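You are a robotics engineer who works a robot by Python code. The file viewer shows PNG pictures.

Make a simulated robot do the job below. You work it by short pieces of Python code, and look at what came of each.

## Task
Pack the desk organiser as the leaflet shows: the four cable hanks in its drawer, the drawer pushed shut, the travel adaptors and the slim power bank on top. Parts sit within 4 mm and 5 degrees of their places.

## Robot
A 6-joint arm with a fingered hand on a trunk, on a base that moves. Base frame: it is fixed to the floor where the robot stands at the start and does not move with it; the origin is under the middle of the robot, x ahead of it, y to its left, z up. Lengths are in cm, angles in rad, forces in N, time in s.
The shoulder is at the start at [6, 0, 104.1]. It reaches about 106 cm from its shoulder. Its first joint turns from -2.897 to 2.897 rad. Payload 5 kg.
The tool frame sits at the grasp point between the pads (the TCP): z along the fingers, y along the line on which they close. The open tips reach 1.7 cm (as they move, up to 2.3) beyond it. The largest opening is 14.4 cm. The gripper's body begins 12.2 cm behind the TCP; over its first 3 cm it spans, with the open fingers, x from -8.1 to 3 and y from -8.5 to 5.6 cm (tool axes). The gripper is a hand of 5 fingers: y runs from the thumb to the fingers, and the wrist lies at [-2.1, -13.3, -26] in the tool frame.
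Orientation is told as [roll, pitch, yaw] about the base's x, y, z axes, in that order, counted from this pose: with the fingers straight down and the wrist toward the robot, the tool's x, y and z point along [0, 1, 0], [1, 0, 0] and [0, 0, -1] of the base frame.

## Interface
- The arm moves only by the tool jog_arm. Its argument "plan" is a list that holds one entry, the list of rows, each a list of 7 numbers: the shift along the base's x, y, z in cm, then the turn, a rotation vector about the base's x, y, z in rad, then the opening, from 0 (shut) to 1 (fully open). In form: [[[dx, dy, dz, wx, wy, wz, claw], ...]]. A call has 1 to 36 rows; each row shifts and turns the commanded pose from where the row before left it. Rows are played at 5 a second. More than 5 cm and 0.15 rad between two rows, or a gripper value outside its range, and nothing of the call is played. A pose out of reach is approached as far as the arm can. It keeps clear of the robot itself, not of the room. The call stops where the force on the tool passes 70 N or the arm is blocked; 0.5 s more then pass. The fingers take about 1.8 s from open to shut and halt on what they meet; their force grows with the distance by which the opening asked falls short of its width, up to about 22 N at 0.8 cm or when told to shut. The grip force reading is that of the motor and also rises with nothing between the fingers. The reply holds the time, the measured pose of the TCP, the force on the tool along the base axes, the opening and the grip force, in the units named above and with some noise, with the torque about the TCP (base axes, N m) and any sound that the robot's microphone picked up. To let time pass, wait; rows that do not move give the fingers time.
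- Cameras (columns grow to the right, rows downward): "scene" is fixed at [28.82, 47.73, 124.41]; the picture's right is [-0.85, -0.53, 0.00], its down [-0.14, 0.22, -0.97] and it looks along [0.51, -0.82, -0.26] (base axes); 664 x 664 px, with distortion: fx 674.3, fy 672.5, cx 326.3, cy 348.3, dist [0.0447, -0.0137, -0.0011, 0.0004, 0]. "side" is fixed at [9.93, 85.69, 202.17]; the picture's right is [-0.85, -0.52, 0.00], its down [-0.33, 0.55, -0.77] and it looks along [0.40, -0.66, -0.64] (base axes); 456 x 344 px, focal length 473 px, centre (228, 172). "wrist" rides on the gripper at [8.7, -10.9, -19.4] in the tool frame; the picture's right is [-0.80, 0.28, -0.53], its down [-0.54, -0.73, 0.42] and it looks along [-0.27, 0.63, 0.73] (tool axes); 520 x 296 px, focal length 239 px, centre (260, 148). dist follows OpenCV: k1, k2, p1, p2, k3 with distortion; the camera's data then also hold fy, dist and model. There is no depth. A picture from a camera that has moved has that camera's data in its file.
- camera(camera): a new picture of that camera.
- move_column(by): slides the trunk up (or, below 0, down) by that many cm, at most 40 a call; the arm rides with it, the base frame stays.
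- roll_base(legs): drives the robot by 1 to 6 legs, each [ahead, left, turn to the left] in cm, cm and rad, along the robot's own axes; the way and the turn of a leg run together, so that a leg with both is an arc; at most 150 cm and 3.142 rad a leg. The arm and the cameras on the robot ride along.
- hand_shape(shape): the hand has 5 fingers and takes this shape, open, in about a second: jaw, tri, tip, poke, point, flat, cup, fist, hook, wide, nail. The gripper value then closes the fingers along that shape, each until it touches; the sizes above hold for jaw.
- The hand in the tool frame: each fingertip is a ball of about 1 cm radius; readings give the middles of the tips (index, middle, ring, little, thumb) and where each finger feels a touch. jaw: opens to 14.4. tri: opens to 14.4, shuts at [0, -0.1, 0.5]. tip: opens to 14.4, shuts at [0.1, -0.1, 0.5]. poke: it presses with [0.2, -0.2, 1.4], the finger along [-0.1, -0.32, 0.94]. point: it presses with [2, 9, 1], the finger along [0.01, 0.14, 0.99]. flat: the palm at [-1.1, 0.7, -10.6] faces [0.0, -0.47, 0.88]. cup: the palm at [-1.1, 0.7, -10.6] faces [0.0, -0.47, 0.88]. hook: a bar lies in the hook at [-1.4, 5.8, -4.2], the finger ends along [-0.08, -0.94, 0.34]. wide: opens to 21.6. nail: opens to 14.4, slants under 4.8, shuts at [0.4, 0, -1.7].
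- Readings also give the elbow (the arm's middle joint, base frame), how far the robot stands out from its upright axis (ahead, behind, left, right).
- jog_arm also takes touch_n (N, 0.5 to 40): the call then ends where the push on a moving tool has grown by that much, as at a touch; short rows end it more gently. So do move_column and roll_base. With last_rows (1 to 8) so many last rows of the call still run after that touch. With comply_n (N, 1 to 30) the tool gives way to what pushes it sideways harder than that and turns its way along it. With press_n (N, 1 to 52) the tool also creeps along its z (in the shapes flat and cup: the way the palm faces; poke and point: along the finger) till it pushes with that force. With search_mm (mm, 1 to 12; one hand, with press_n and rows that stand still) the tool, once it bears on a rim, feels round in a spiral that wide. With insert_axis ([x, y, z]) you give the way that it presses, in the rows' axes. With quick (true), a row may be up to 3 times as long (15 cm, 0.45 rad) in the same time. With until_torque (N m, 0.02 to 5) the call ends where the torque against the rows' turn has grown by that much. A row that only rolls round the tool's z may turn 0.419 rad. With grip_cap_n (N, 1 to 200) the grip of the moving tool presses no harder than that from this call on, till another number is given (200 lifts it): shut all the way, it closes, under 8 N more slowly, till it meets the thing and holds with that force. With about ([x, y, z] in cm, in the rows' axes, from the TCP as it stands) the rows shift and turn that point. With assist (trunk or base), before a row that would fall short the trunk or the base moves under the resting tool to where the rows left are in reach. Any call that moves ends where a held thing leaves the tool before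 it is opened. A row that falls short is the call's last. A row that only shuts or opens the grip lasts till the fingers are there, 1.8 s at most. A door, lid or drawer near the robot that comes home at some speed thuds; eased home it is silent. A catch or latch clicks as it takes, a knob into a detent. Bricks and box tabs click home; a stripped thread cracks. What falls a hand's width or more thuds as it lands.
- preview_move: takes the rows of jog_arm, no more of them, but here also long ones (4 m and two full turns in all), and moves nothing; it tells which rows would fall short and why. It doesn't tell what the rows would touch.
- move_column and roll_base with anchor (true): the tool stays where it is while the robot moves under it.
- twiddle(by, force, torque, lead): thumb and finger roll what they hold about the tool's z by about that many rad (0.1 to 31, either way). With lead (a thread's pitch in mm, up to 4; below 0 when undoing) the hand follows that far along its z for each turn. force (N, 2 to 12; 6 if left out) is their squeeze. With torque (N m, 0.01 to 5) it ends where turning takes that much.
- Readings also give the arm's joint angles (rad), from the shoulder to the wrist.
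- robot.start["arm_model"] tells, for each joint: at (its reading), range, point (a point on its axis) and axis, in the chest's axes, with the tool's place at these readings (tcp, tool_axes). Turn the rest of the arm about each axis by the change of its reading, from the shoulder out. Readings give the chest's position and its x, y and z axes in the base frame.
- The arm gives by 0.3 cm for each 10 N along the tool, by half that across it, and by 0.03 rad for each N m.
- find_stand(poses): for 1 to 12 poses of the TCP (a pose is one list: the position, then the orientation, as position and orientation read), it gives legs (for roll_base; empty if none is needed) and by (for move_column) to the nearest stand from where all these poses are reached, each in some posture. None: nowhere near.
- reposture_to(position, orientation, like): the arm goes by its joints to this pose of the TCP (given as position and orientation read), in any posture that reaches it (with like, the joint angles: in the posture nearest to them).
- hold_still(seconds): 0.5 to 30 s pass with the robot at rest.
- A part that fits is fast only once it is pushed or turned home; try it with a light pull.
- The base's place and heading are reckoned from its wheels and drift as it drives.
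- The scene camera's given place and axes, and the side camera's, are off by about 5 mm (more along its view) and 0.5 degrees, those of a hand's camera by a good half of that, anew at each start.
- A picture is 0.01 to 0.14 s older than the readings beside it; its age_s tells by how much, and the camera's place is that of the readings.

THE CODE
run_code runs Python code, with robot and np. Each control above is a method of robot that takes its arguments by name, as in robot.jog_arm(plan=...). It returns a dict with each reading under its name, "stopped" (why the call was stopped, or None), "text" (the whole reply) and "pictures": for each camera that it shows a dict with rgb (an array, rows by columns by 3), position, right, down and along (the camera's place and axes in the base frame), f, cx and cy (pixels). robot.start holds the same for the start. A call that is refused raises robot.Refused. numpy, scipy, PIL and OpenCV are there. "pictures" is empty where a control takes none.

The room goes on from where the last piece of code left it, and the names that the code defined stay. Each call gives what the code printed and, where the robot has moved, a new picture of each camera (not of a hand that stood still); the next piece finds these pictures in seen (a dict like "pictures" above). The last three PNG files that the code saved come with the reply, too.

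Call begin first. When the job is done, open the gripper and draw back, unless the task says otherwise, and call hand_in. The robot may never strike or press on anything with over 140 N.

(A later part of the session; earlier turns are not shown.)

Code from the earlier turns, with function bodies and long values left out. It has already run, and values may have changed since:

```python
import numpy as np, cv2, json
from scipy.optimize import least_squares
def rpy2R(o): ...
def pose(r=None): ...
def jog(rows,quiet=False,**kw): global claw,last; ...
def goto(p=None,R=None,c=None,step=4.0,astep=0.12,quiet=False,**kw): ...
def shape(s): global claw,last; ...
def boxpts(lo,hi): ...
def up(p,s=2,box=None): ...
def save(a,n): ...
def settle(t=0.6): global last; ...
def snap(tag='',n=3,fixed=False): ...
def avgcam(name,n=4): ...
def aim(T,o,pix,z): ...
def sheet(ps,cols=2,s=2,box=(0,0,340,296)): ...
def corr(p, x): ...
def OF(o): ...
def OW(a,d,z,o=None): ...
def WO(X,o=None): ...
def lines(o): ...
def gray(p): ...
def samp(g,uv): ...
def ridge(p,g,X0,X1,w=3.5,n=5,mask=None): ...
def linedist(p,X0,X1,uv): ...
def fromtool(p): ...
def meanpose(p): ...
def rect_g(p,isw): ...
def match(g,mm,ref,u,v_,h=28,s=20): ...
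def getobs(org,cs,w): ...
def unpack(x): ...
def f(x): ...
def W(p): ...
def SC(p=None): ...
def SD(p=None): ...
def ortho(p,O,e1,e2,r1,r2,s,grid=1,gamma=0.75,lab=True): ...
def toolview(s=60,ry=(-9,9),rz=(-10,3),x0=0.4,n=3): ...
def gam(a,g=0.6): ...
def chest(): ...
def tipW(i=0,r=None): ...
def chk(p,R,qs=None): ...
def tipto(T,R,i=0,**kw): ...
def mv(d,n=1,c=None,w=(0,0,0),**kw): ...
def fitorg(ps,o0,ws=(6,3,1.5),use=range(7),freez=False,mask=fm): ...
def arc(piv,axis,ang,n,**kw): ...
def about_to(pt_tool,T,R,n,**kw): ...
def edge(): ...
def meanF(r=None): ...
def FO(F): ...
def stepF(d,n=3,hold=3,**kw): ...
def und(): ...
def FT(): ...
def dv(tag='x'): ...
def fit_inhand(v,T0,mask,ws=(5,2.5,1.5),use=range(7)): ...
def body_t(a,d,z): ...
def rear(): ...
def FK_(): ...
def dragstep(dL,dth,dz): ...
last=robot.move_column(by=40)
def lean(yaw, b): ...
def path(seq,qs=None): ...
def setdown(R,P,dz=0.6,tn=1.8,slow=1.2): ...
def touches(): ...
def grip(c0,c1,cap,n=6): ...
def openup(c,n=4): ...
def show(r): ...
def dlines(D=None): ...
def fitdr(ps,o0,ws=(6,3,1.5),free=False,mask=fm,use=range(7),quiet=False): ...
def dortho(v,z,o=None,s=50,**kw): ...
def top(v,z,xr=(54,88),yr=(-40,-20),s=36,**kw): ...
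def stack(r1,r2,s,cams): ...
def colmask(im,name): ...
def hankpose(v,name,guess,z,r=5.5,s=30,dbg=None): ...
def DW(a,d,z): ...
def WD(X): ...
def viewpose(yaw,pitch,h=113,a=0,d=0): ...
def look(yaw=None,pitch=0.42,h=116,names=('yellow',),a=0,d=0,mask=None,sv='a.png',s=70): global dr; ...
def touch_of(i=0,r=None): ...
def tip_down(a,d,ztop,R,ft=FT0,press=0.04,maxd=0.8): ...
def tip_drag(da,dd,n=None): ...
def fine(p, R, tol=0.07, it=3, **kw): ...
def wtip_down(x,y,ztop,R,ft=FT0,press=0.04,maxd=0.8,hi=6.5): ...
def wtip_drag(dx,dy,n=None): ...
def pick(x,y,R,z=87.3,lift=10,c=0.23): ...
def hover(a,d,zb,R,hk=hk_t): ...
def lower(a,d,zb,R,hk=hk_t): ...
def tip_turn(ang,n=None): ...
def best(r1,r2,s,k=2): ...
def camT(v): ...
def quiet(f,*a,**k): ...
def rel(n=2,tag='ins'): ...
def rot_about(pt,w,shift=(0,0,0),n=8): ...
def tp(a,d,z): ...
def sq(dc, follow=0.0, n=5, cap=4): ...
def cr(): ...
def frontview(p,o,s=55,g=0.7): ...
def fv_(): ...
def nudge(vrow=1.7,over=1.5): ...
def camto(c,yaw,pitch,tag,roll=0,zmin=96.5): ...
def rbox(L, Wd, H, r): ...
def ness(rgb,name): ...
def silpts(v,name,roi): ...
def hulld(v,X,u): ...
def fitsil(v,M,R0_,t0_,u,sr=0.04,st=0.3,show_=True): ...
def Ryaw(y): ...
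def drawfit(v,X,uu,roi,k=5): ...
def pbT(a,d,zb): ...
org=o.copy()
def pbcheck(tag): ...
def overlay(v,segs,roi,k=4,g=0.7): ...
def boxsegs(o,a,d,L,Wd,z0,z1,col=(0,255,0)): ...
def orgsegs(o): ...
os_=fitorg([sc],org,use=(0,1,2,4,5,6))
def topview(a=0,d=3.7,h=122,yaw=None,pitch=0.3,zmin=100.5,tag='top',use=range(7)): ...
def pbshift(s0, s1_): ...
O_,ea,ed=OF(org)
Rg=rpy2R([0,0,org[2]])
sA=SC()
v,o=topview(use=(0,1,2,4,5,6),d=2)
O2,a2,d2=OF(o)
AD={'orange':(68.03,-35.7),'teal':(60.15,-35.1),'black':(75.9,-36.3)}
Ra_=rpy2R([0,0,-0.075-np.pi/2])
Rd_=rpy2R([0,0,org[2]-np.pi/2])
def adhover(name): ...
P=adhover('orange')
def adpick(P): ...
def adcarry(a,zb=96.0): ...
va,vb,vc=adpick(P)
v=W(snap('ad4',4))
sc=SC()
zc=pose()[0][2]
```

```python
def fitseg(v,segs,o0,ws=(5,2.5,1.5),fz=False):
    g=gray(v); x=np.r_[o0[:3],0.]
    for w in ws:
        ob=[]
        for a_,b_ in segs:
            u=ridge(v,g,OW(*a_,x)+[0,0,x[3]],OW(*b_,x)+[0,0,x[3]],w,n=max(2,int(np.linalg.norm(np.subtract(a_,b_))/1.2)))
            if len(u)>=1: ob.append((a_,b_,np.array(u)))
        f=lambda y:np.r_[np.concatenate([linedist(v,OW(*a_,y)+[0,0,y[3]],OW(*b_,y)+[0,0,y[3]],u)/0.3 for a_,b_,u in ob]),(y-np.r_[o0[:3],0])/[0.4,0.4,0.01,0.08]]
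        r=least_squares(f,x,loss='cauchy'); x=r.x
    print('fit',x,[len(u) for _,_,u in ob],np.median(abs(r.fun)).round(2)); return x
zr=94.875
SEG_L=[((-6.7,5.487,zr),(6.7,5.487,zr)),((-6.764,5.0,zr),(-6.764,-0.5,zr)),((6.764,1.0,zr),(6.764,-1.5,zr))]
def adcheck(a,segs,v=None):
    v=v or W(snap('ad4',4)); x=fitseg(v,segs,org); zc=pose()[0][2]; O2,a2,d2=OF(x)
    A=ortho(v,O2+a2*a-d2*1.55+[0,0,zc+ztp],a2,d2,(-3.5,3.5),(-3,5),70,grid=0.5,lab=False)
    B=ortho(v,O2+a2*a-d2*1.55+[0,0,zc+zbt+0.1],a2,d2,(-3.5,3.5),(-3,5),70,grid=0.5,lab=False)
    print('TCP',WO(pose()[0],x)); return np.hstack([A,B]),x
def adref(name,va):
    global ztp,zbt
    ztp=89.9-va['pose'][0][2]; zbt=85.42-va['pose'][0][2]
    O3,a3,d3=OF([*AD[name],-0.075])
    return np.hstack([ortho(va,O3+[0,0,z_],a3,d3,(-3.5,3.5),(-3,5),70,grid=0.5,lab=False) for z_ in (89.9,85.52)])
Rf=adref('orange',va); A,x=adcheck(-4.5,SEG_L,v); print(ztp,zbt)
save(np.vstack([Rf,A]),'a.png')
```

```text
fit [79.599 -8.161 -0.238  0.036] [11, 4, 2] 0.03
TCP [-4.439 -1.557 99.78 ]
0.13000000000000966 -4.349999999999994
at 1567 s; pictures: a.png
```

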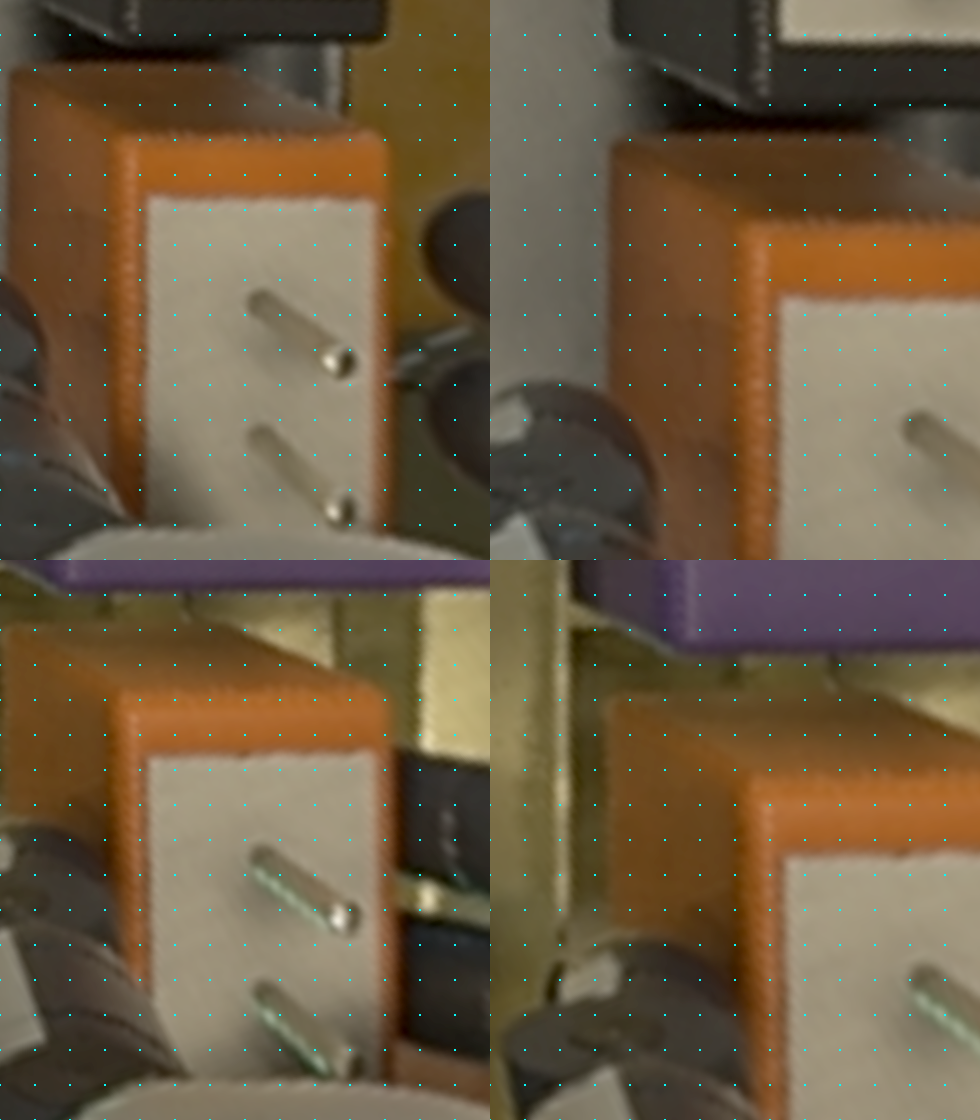

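```python
def addown(zstop,z1=97.2):
    r=mv([0,0,z1-pose()[0][2]],10,quiet=True,touch_n=2.2); settle(0.8); print(WO(pose()[0]),meanF(),bool(r['stopped'])); touches()
    if meanF()[2]>0.6: return
    while pose()[0][2]>zstop:
        mv([0,0,-0.15],1,quiet=True); settle(0.8); F=meanF(); print(WO(pose()[0]).round(2),F,touch_of(4),touch_of(0))
        if F[2]>0.3: break
mv(-0.12*ea+0.2*ed,3,quiet=True); settle(0.6)
addown(96.0)
sc=SC(); zc=pose()[0][2]
A,x=adcheck(-4.5,SEG_L); save(A,'a.png')
save(overlay(sc,orgsegs(os_)+boxsegs(os_,-4.5,-1.55,3.9,6.7,zc-4.38,zc+0.05),(95,305,365,505),5),'c.png')
```

```text
[-4.657 -1.423 97.15 ] [ 0.1  -0.16 -0.99] False
['touch: [[1.31, 1.96, 0.54], [-1.18, 1.99, 0.5], -, -, [0.03, -2.07, 0.42]]'] 3.5 10.4
[-4.58 -1.3  96.97] [-0.42  0.03 -0.94] [0.05, -1.92, 0.4] [1.33, 2.05, 0.48]
[-4.7  -1.29 96.82] [ 0.13 -0.01 -0.92] [0.05, -1.89, 0.38] [1.21, 2.01, 0.46]
[-4.55 -1.39 96.66] [ 0.11 -0.04 -0.29] [0.11, -1.99, 0.43] [1.31, 2.05, 0.49]
[-4.62 -1.48 96.46] [ 0.1   0.07 -1.04] [0.14, -1.96, 0.45] [1.29, 1.95, 0.49]
[-4.63 -1.37 96.29] [ 0.02  0.14 -1.15] [0.14, -2.08, 0.44] [1.17, 2.04, 0.63]
[-4.63 -1.4  96.24] [ 0.19  0.02 -0.73] [0.14, -2.04, 0.34] [1.24, 1.96, 0.62]
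[-4.7  -1.41 96.05] [ 0.07  0.19 -0.8 ] [0.15, -1.94, 0.36] [1.17, 2.05, 0.57]
[-4.64 -1.46 95.95] [ 0.11  0.22 -0.6 ] [-0.05, -2.02, 0.4] [1.25, 1.9, 0.64]
fit [79.635 -8.074 -0.233 -0.046] [11, 4, 2] 0.25
TCP [-4.63  -1.383 95.95 ]
at 1583 s; pictures: scene, wrist, side, a.png, c.png
```

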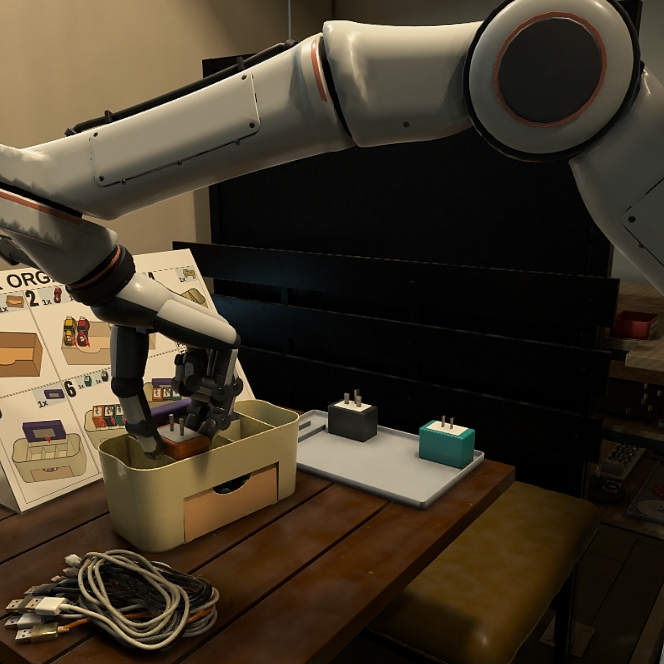

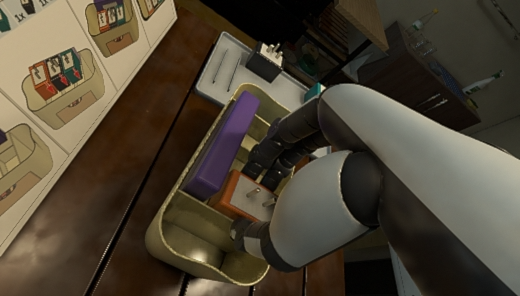

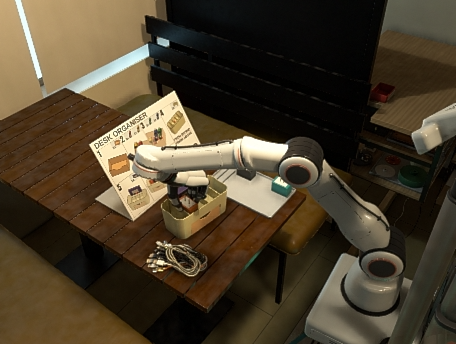

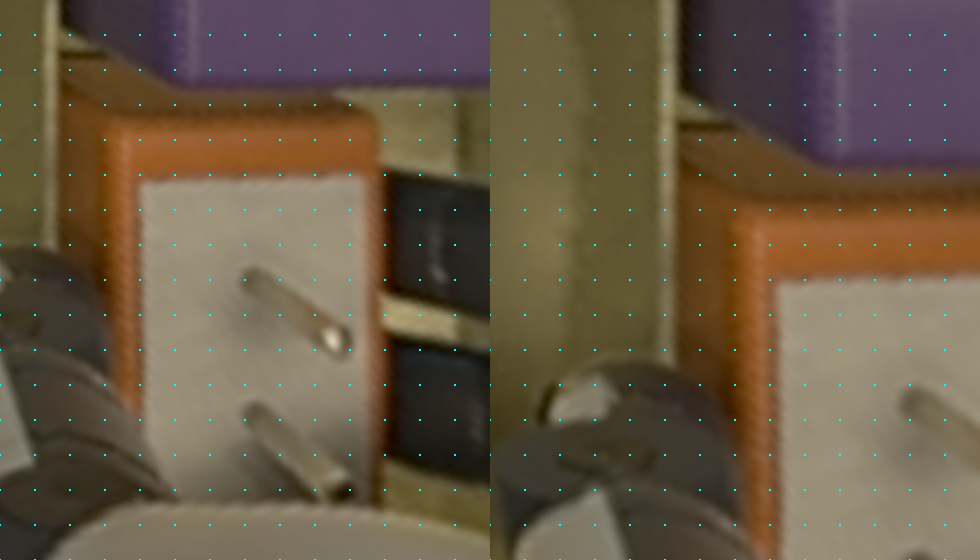

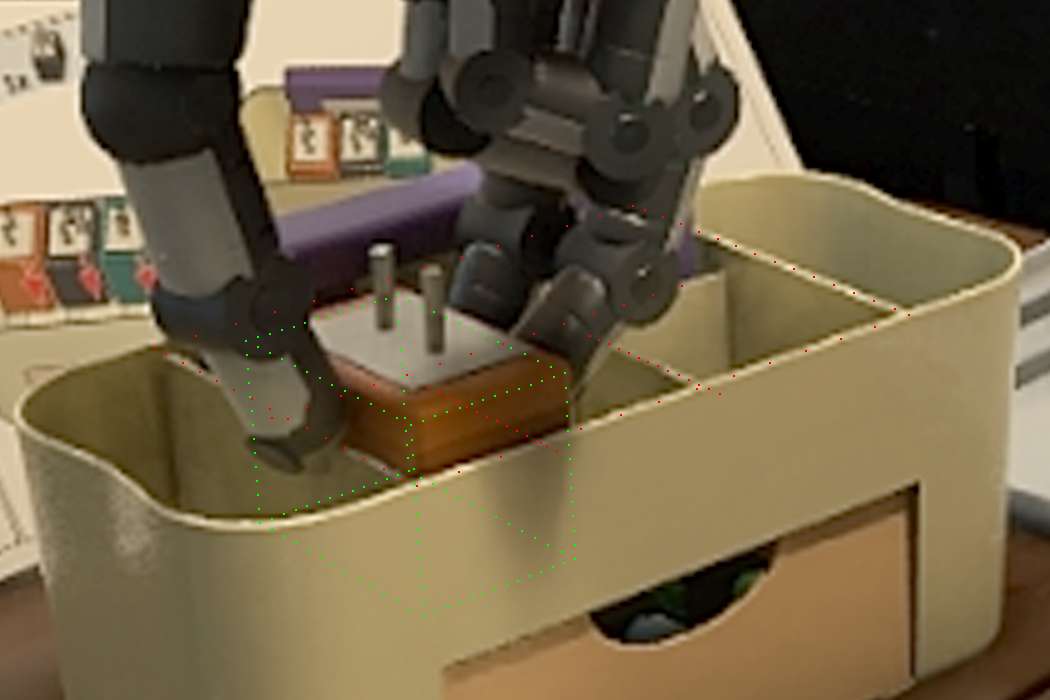

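```python
def adrelease(zmin):
    while pose()[0][2]>zmin:
        mv([0,0,-0.1],1,quiet=True); settle(0.8); F=meanF(); print(WO(pose()[0]).round(2),F,touch_of(4),touch_of(0))
        if F[2]>0.0: mv([0,0,0.12],1,quiet=True); break
    jog([[0,0,0,0,0,0,0.1]]*3,grip_cap_n=3,quiet=True)
    r=jog([[0,0,0,0,0,0,0.31]]*5,quiet=True); print([l for l in r['text'].split('\n') if 'sound' in l or 'touch' in l]); settle(0.6); touches(); openup(0.35,3)
    mv([0,0,2.5],5,quiet=True); mv([0,0,103.8-pose()[0][2]],3,quiet=True)
adrelease(95.3)
sc=SC(); save(overlay(sc,orgsegs(os_)+boxsegs(os_,-4.5,-1.55,3.9,6.7,90.68,95.1),(95,305,365,505),5),'c.png')
P=adhover('teal')
```

```text
[-4.58 -1.52 95.85] [-0.18  0.42 -0.05] [0.05, -2.07, 0.47] [1.31, 2.04, 0.58]
[-4.64 -1.42 95.81] [0.25 0.52 0.79] [-0.01, -2.08, 0.55] [1.32, 1.95, 0.63]
[]
[] 4.26 0.1
[] 4.91 0.0
[] 5.62 0.1
[-0.066 -0.     0.04 ]
[array([ 61.06, -39.17,  93.39]), array([ 58.56, -38.96,  93.45]), array([ 60.38, -31.08,  93.62])]
at 1607 s; pictures: scene, wrist, side, c.png, a.png
```

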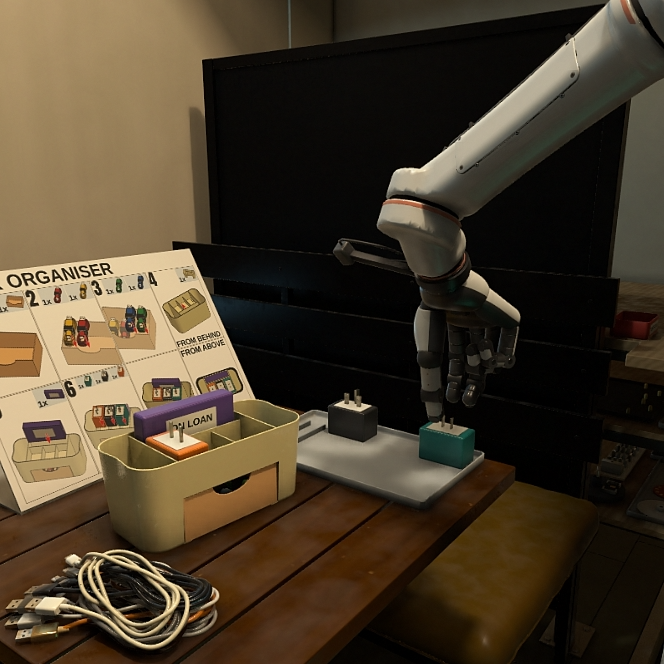

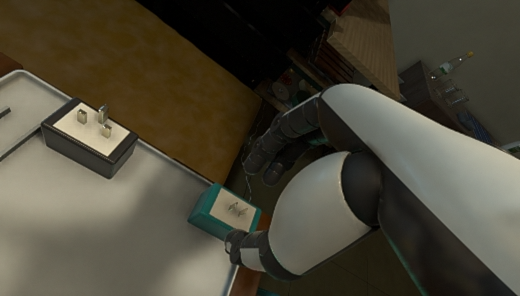

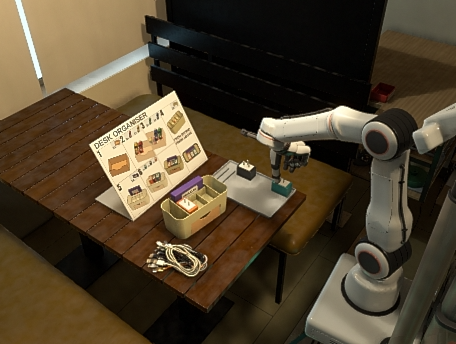

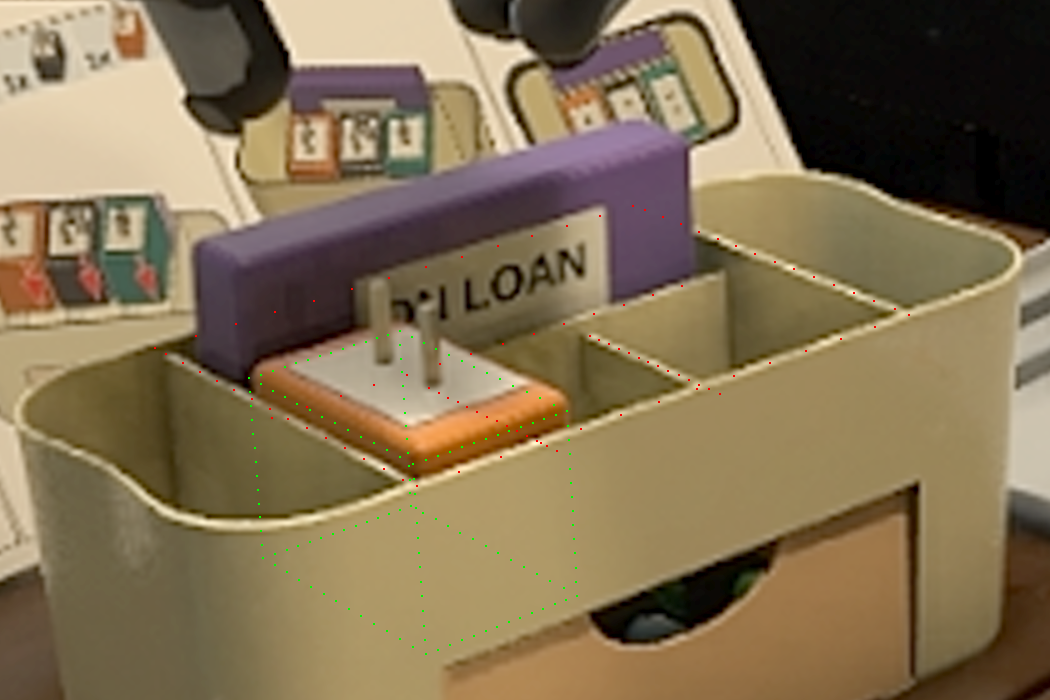

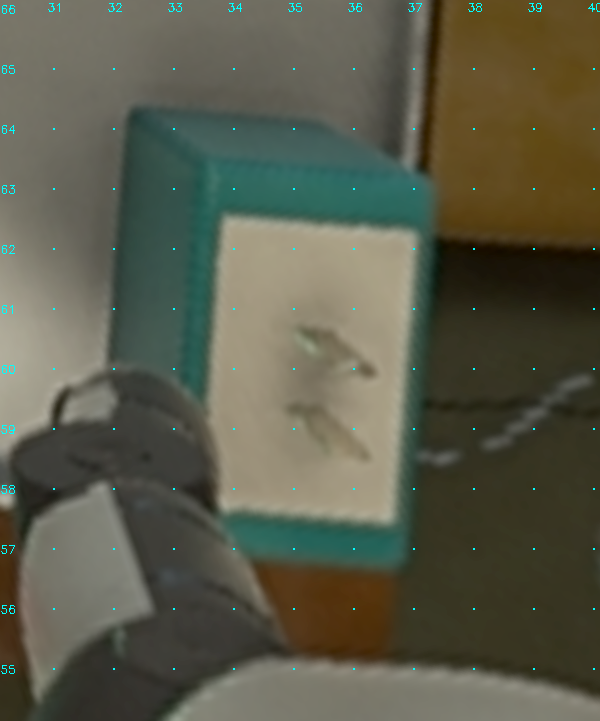

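```python
P[2]=90.1; P[0]-=0.03
va,vb,vc=adpick(P)
assert touch_of(4) and meanF()[2]<-0.3
hb=va['pose'][0][2]-85.42; HT=4.82
def adcarry(a,zb=96.0,d=-1.5):
    goto([*pose()[0][:2],104.2],Ra_,step=2,quiet=True)
    goto(OW(a,-2.0,104.2),Rd_,step=2,quiet=True)
    goto(OW(a,d,zb+hb),Rd_,step=1,quiet=True,touch_n=3); print(fine(OW(a,d,zb+hb),Rd_))
org[:3]=[79.66,-8.12,-0.235]
adcarry(4.5,95.5)
v=W(snap('ad4',4)); sc=SC(); zc=pose()[0][2]; print(WO(pose()[0]))
ztp=HT-hb; zbt=-hb
SEG_R=[((-6.7,5.487,zr),(6.7,5.487,zr)),((-6.764,5.0,zr),(-6.764,-3,zr)),((-2.26,1.5,93.78),(-2.26,-1.5,93.78))][:2]
A,x=adcheck(4.5,SEG_R,v); save(A,'a.png')
save(overlay(v,orgsegs(np.r_[x[:3],org[3:]])+boxsegs(x,4.5,-1.55,3.9,6.7,zc+zbt,zc+ztp),(60,320,100,296),4),'b.png')
save(overlay(sc,orgsegs(os_)+boxsegs(os_,4.5,-1.55,3.9,6.7,zc+zbt,zc+ztp),(95,305,345,485),5),'c.png')
```

```text
[-0.176 -0.01   0.01 ]
['touch: [[1.23, 1.85, 0.54], [-1.15, 1.9, 0.47], -, -, [0.01, -2.14, 0.46]]'] 3.68 5.2
['touch: [[1.26, 2.02, 0.52], [-1.32, 2.03, 0.56], -, -, [-0.03, -2.0, 0.36]]'] 3.65 9.9
[0.06 0.2  0.05] [[1.32, 2.89, 0.49], [-1.36, 2.81, 0.51], [-3.52, -0.57, -9.23], [-5.33, -0.76, -9.99], [0.04, -2.91, 0.35]]
['touch: [[1.26, 2.01, 0.52], [-1.36, 1.97, 0.45], -, -, [0.02, -1.86, 0.35]]'] 3.65 9.6
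[ 0.03 -0.01 -0.94]
[0.077 0.067 0.12 ]
[  4.417  -1.441 100.41 ]
fit [79.66  -8.12  -0.239  0.   ] [10] 0.17
TCP [  4.422  -1.425 100.41 ]
at 1635 s; pictures: scene, wrist, side, a.png, b.png, c.png
```

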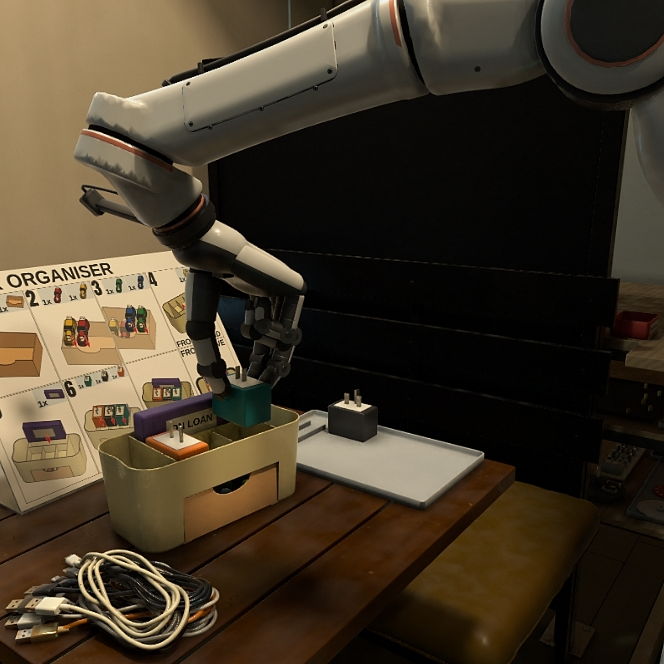

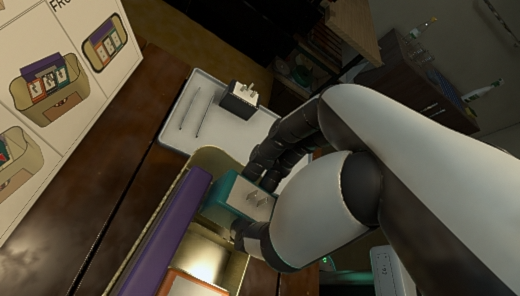

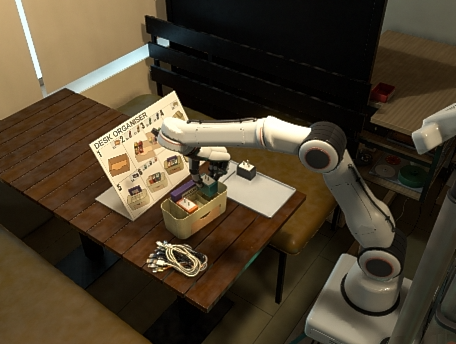

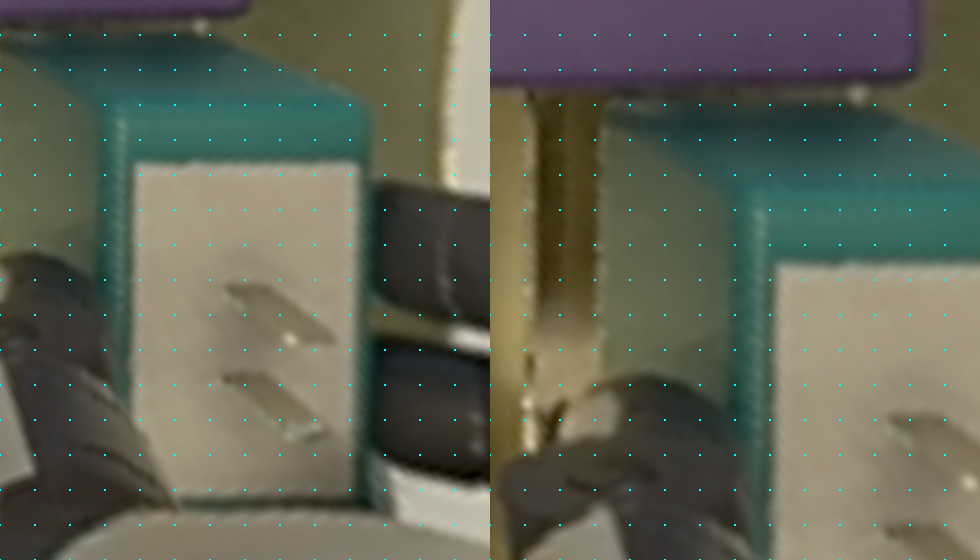

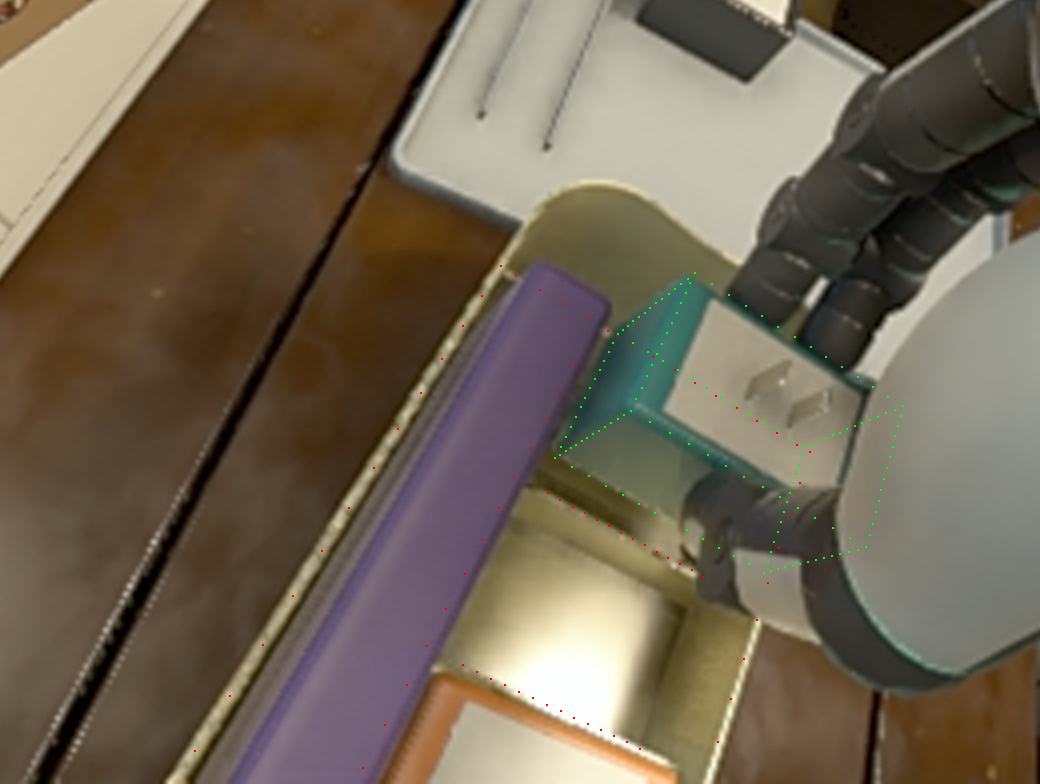

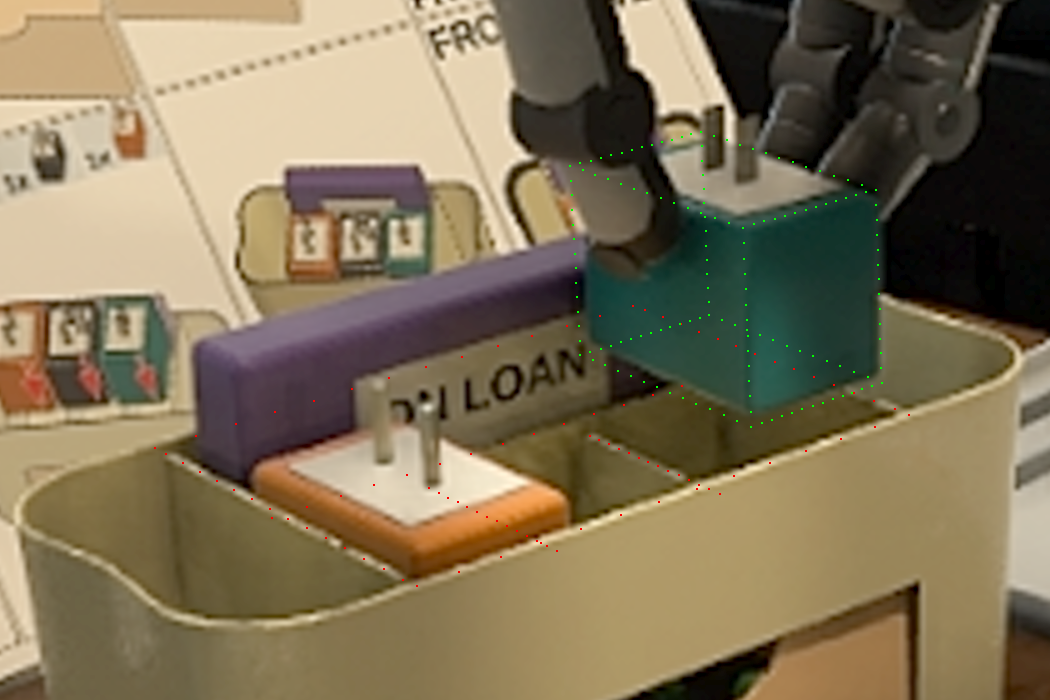

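```python
mv(-0.22*ed+0.03*ea,3,quiet=True); settle(0.6)
addown(96.3,z1=97.0)
A,x=adcheck(4.5,SEG_R); save(A,'a.png')
sc=SC(); zc=pose()[0][2]
save(overlay(sc,orgsegs(os_)+boxsegs(os_,4.5,-1.55,3.9,6.7,zc+zbt,zc+ztp),(95,305,345,485),5),'c.png')
```

```text
[ 4.541 -1.617 97.15 ] [ 0.02  0.34 -1.09] False
['touch: [[1.23, 1.97, 0.57], [-1.21, 1.9, 0.63], -, -, [-0.01, -1.99, 0.39]]'] 3.52 10.1
[ 4.43 -1.59 96.83] [ 0.02  0.14 -0.99] [0.02, -1.94, 0.39] [1.18, 1.96, 0.65]
[ 4.54 -1.78 96.86] [ 0.1   0.21 -0.99] [0.02, -1.94, 0.38] [1.18, 2.05, 0.56]
[ 4.55 -1.61 96.67] [ 0.19 -0.03 -0.95] [-0.07, -1.99, 0.4] [1.21, 2.04, 0.64]
[ 4.62 -1.57 96.51] [ 0.04 -0.15 -0.94] [-0.06, -1.96, 0.38] [1.23, 1.99, 0.58]
[ 4.44 -1.7  96.46] [-0.1  -0.47 -0.82] [0.07, -2.12, 0.38] [1.17, 1.89, 0.67]
[ 4.5  -1.6  96.14] [ 0.1  -0.52 -0.89] [0.01, -2.1, 0.33] [1.19, 1.94, 0.57]
fit [79.7   -8.13  -0.238 -0.   ] [10] 0.1
TCP [ 4.501 -1.623 96.14 ]
at 1648 s; pictures: scene, wrist, side, a.png, c.png
```

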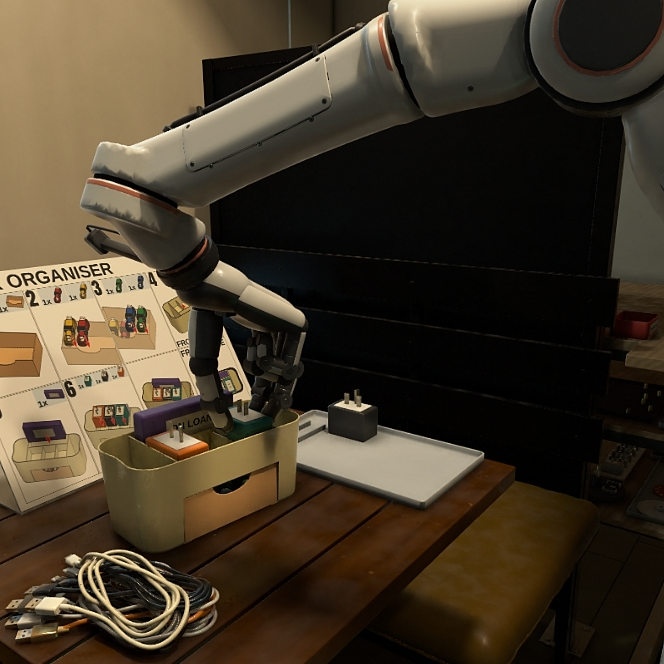

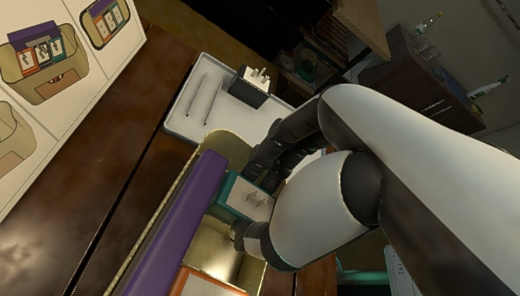

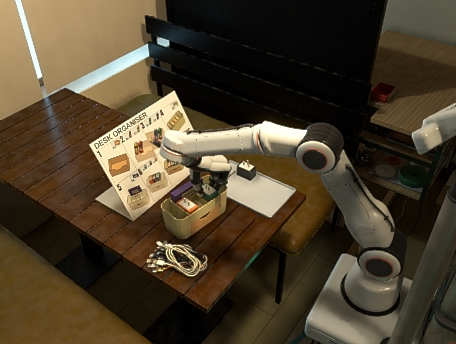

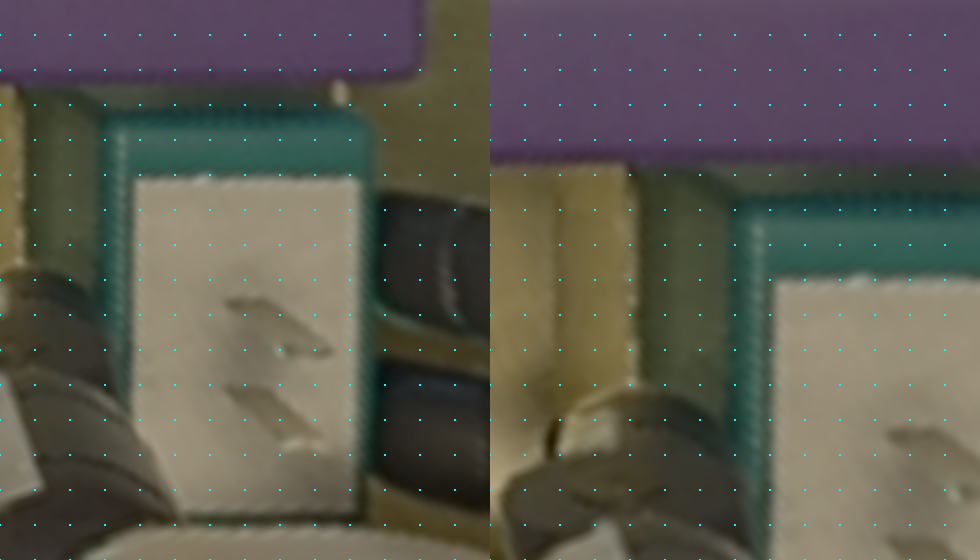

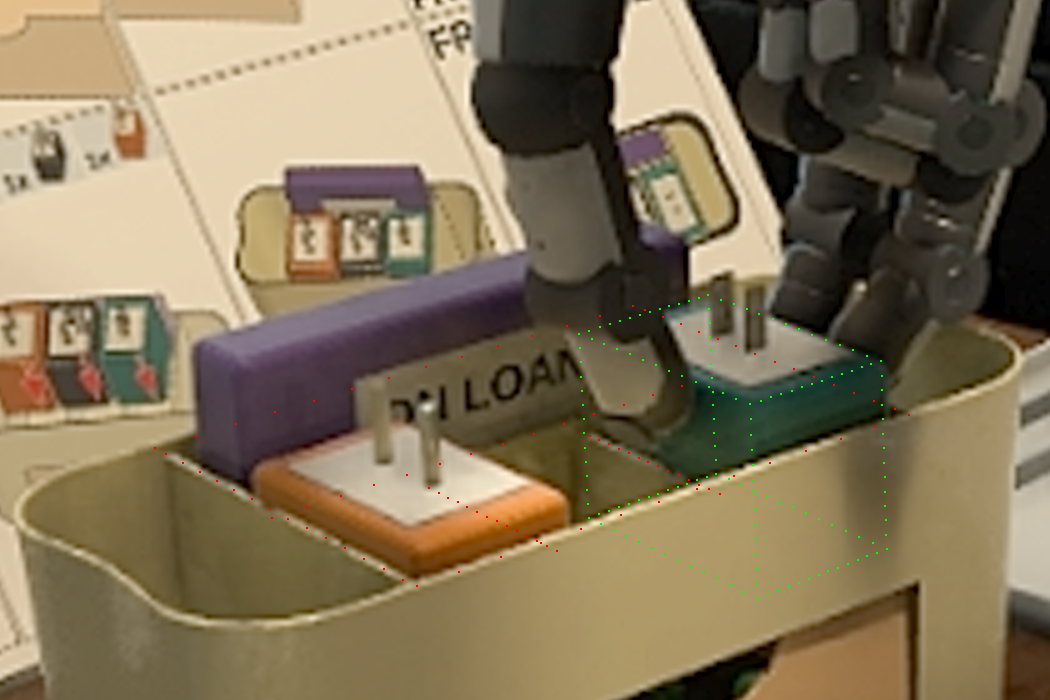

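```python
adrelease(95.5)
sc=SC(); save(overlay(sc,orgsegs(os_)+boxsegs(os_,4.5,-1.55,3.9,6.7,90.68,95.5),(95,305,365,505),5),'c.png')
P=adhover('black')
```

```text
[ 4.53 -1.62 96.19] [-0.35 -0.26  0.15] [0.04, -2.15, 0.45] [1.15, 1.91, 0.61]
[]
[] 4.32 0.1
[] 4.79 0.0
[] 5.5 0.1
[-0.136  0.05  -0.2  ]
[array([ 76.79, -40.26,  93.16]), array([ 74.24, -39.93,  93.19]), array([ 76.1 , -32.34,  93.44])]
at 1669 s; pictures: scene, wrist, side, c.png, a.png
```

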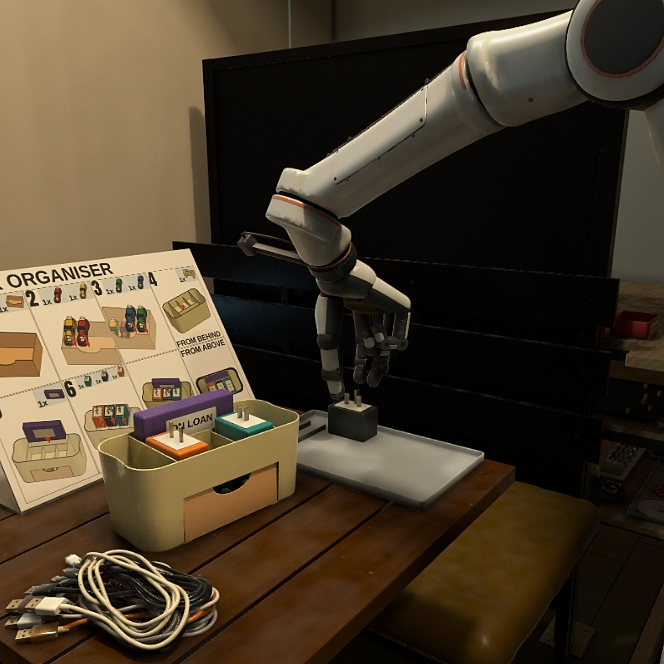

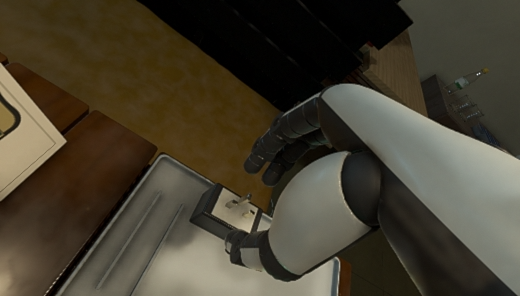

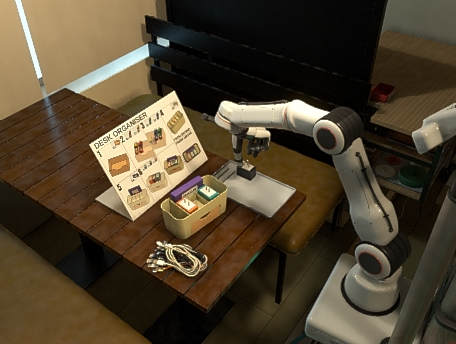

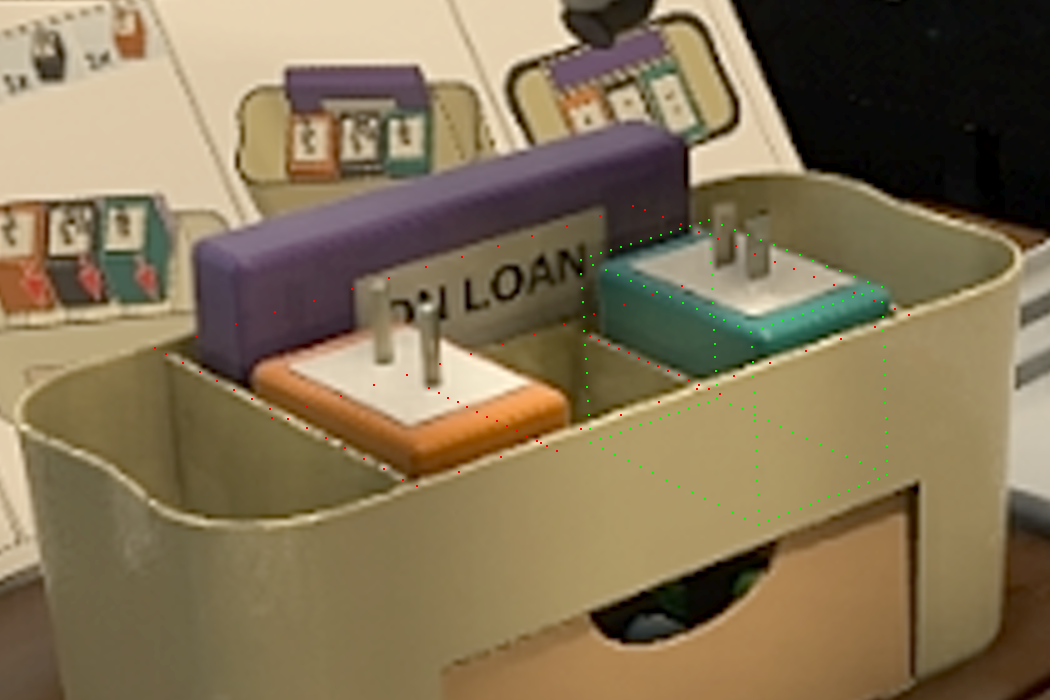

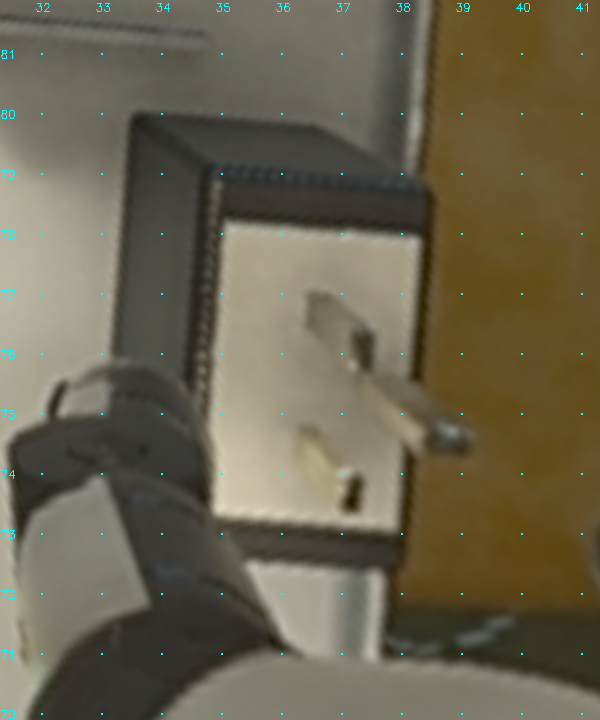

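```python
P[2]=90.2; P[0]-=0.05
va,vb,vc=adpick(P)
assert touch_of(4) and meanF()[2]<-0.3
hb=va['pose'][0][2]-85.42
def adcarry(a,zb=96.0,d=-1.5):
    goto([*pose()[0][:2],104.5],Ra_,step=2,quiet=True)
    goto(OW(a,-2.0,104.5),Rd_,step=2,quiet=True)
    goto(OW(a,d,zb+hb),Rd_,step=1,quiet=True,touch_n=3); print(fine(OW(a,d,zb+hb),Rd_))
adcarry(0,95.9,-1.55)
v=W(snap('ad4',4)); sc=SC(); zc=pose()[0][2]; print(WO(pose()[0]))
ztp=HT-hb; zbt=-hb
SEG_M=[((-6.7,5.487,zr),(6.7,5.487,zr)),((-6.764,5.0,zr),(-6.764,-3,zr))]
A,x=adcheck(0,SEG_M,v); save(A,'a.png')
save(overlay(v,orgsegs(np.r_[x[:3],org[3:]])+boxsegs(x,0,-1.55,3.9,6.5,zc+zbt,zc+ztp),(60,320,100,296),4),'b.png')
save(overlay(sc,orgsegs(os_)+boxsegs(os_,0,-1.55,3.9,6.5,zc+zbt,zc+ztp),(95,305,345,485),5),'c.png')
```

```text
[ 0.124 -0.09   0.02 ]
['touch: [[1.17, 1.97, 0.44], [-1.25, 1.97, 0.56], -, -, [-0.03, -2.12, 0.32]]'] 3.56 4.9
['touch: [[1.18, 2.09, 0.67], [-1.3, 2.01, 0.42], -, -, [-0.01, -1.99, 0.42]]'] 3.46 10.5
[-0.05 -0.04 -0.19] [[1.22, 2.71, 0.58], [-1.31, 2.77, 0.52], [-3.64, -0.69, -9.26], [-5.28, -0.79, -10.01], [0.01, -2.88, 0.37]]
['touch: [[1.18, 2.0, 0.59], [-1.26, 2.02, 0.55], -, -, [0.05, -2.07, 0.44]]'] 3.45 9.8
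[ 0.16  0.04 -0.89]
[0.017 0.019 0.01 ]
[ -0.023  -1.538 100.71 ]
fit [79.663 -8.032 -0.238 -0.   ] [11, 6] 0.08
TCP [  0.068  -1.52  100.71 ]
at 1695 s; pictures: scene, wrist, side, a.png, b.png, c.png
```

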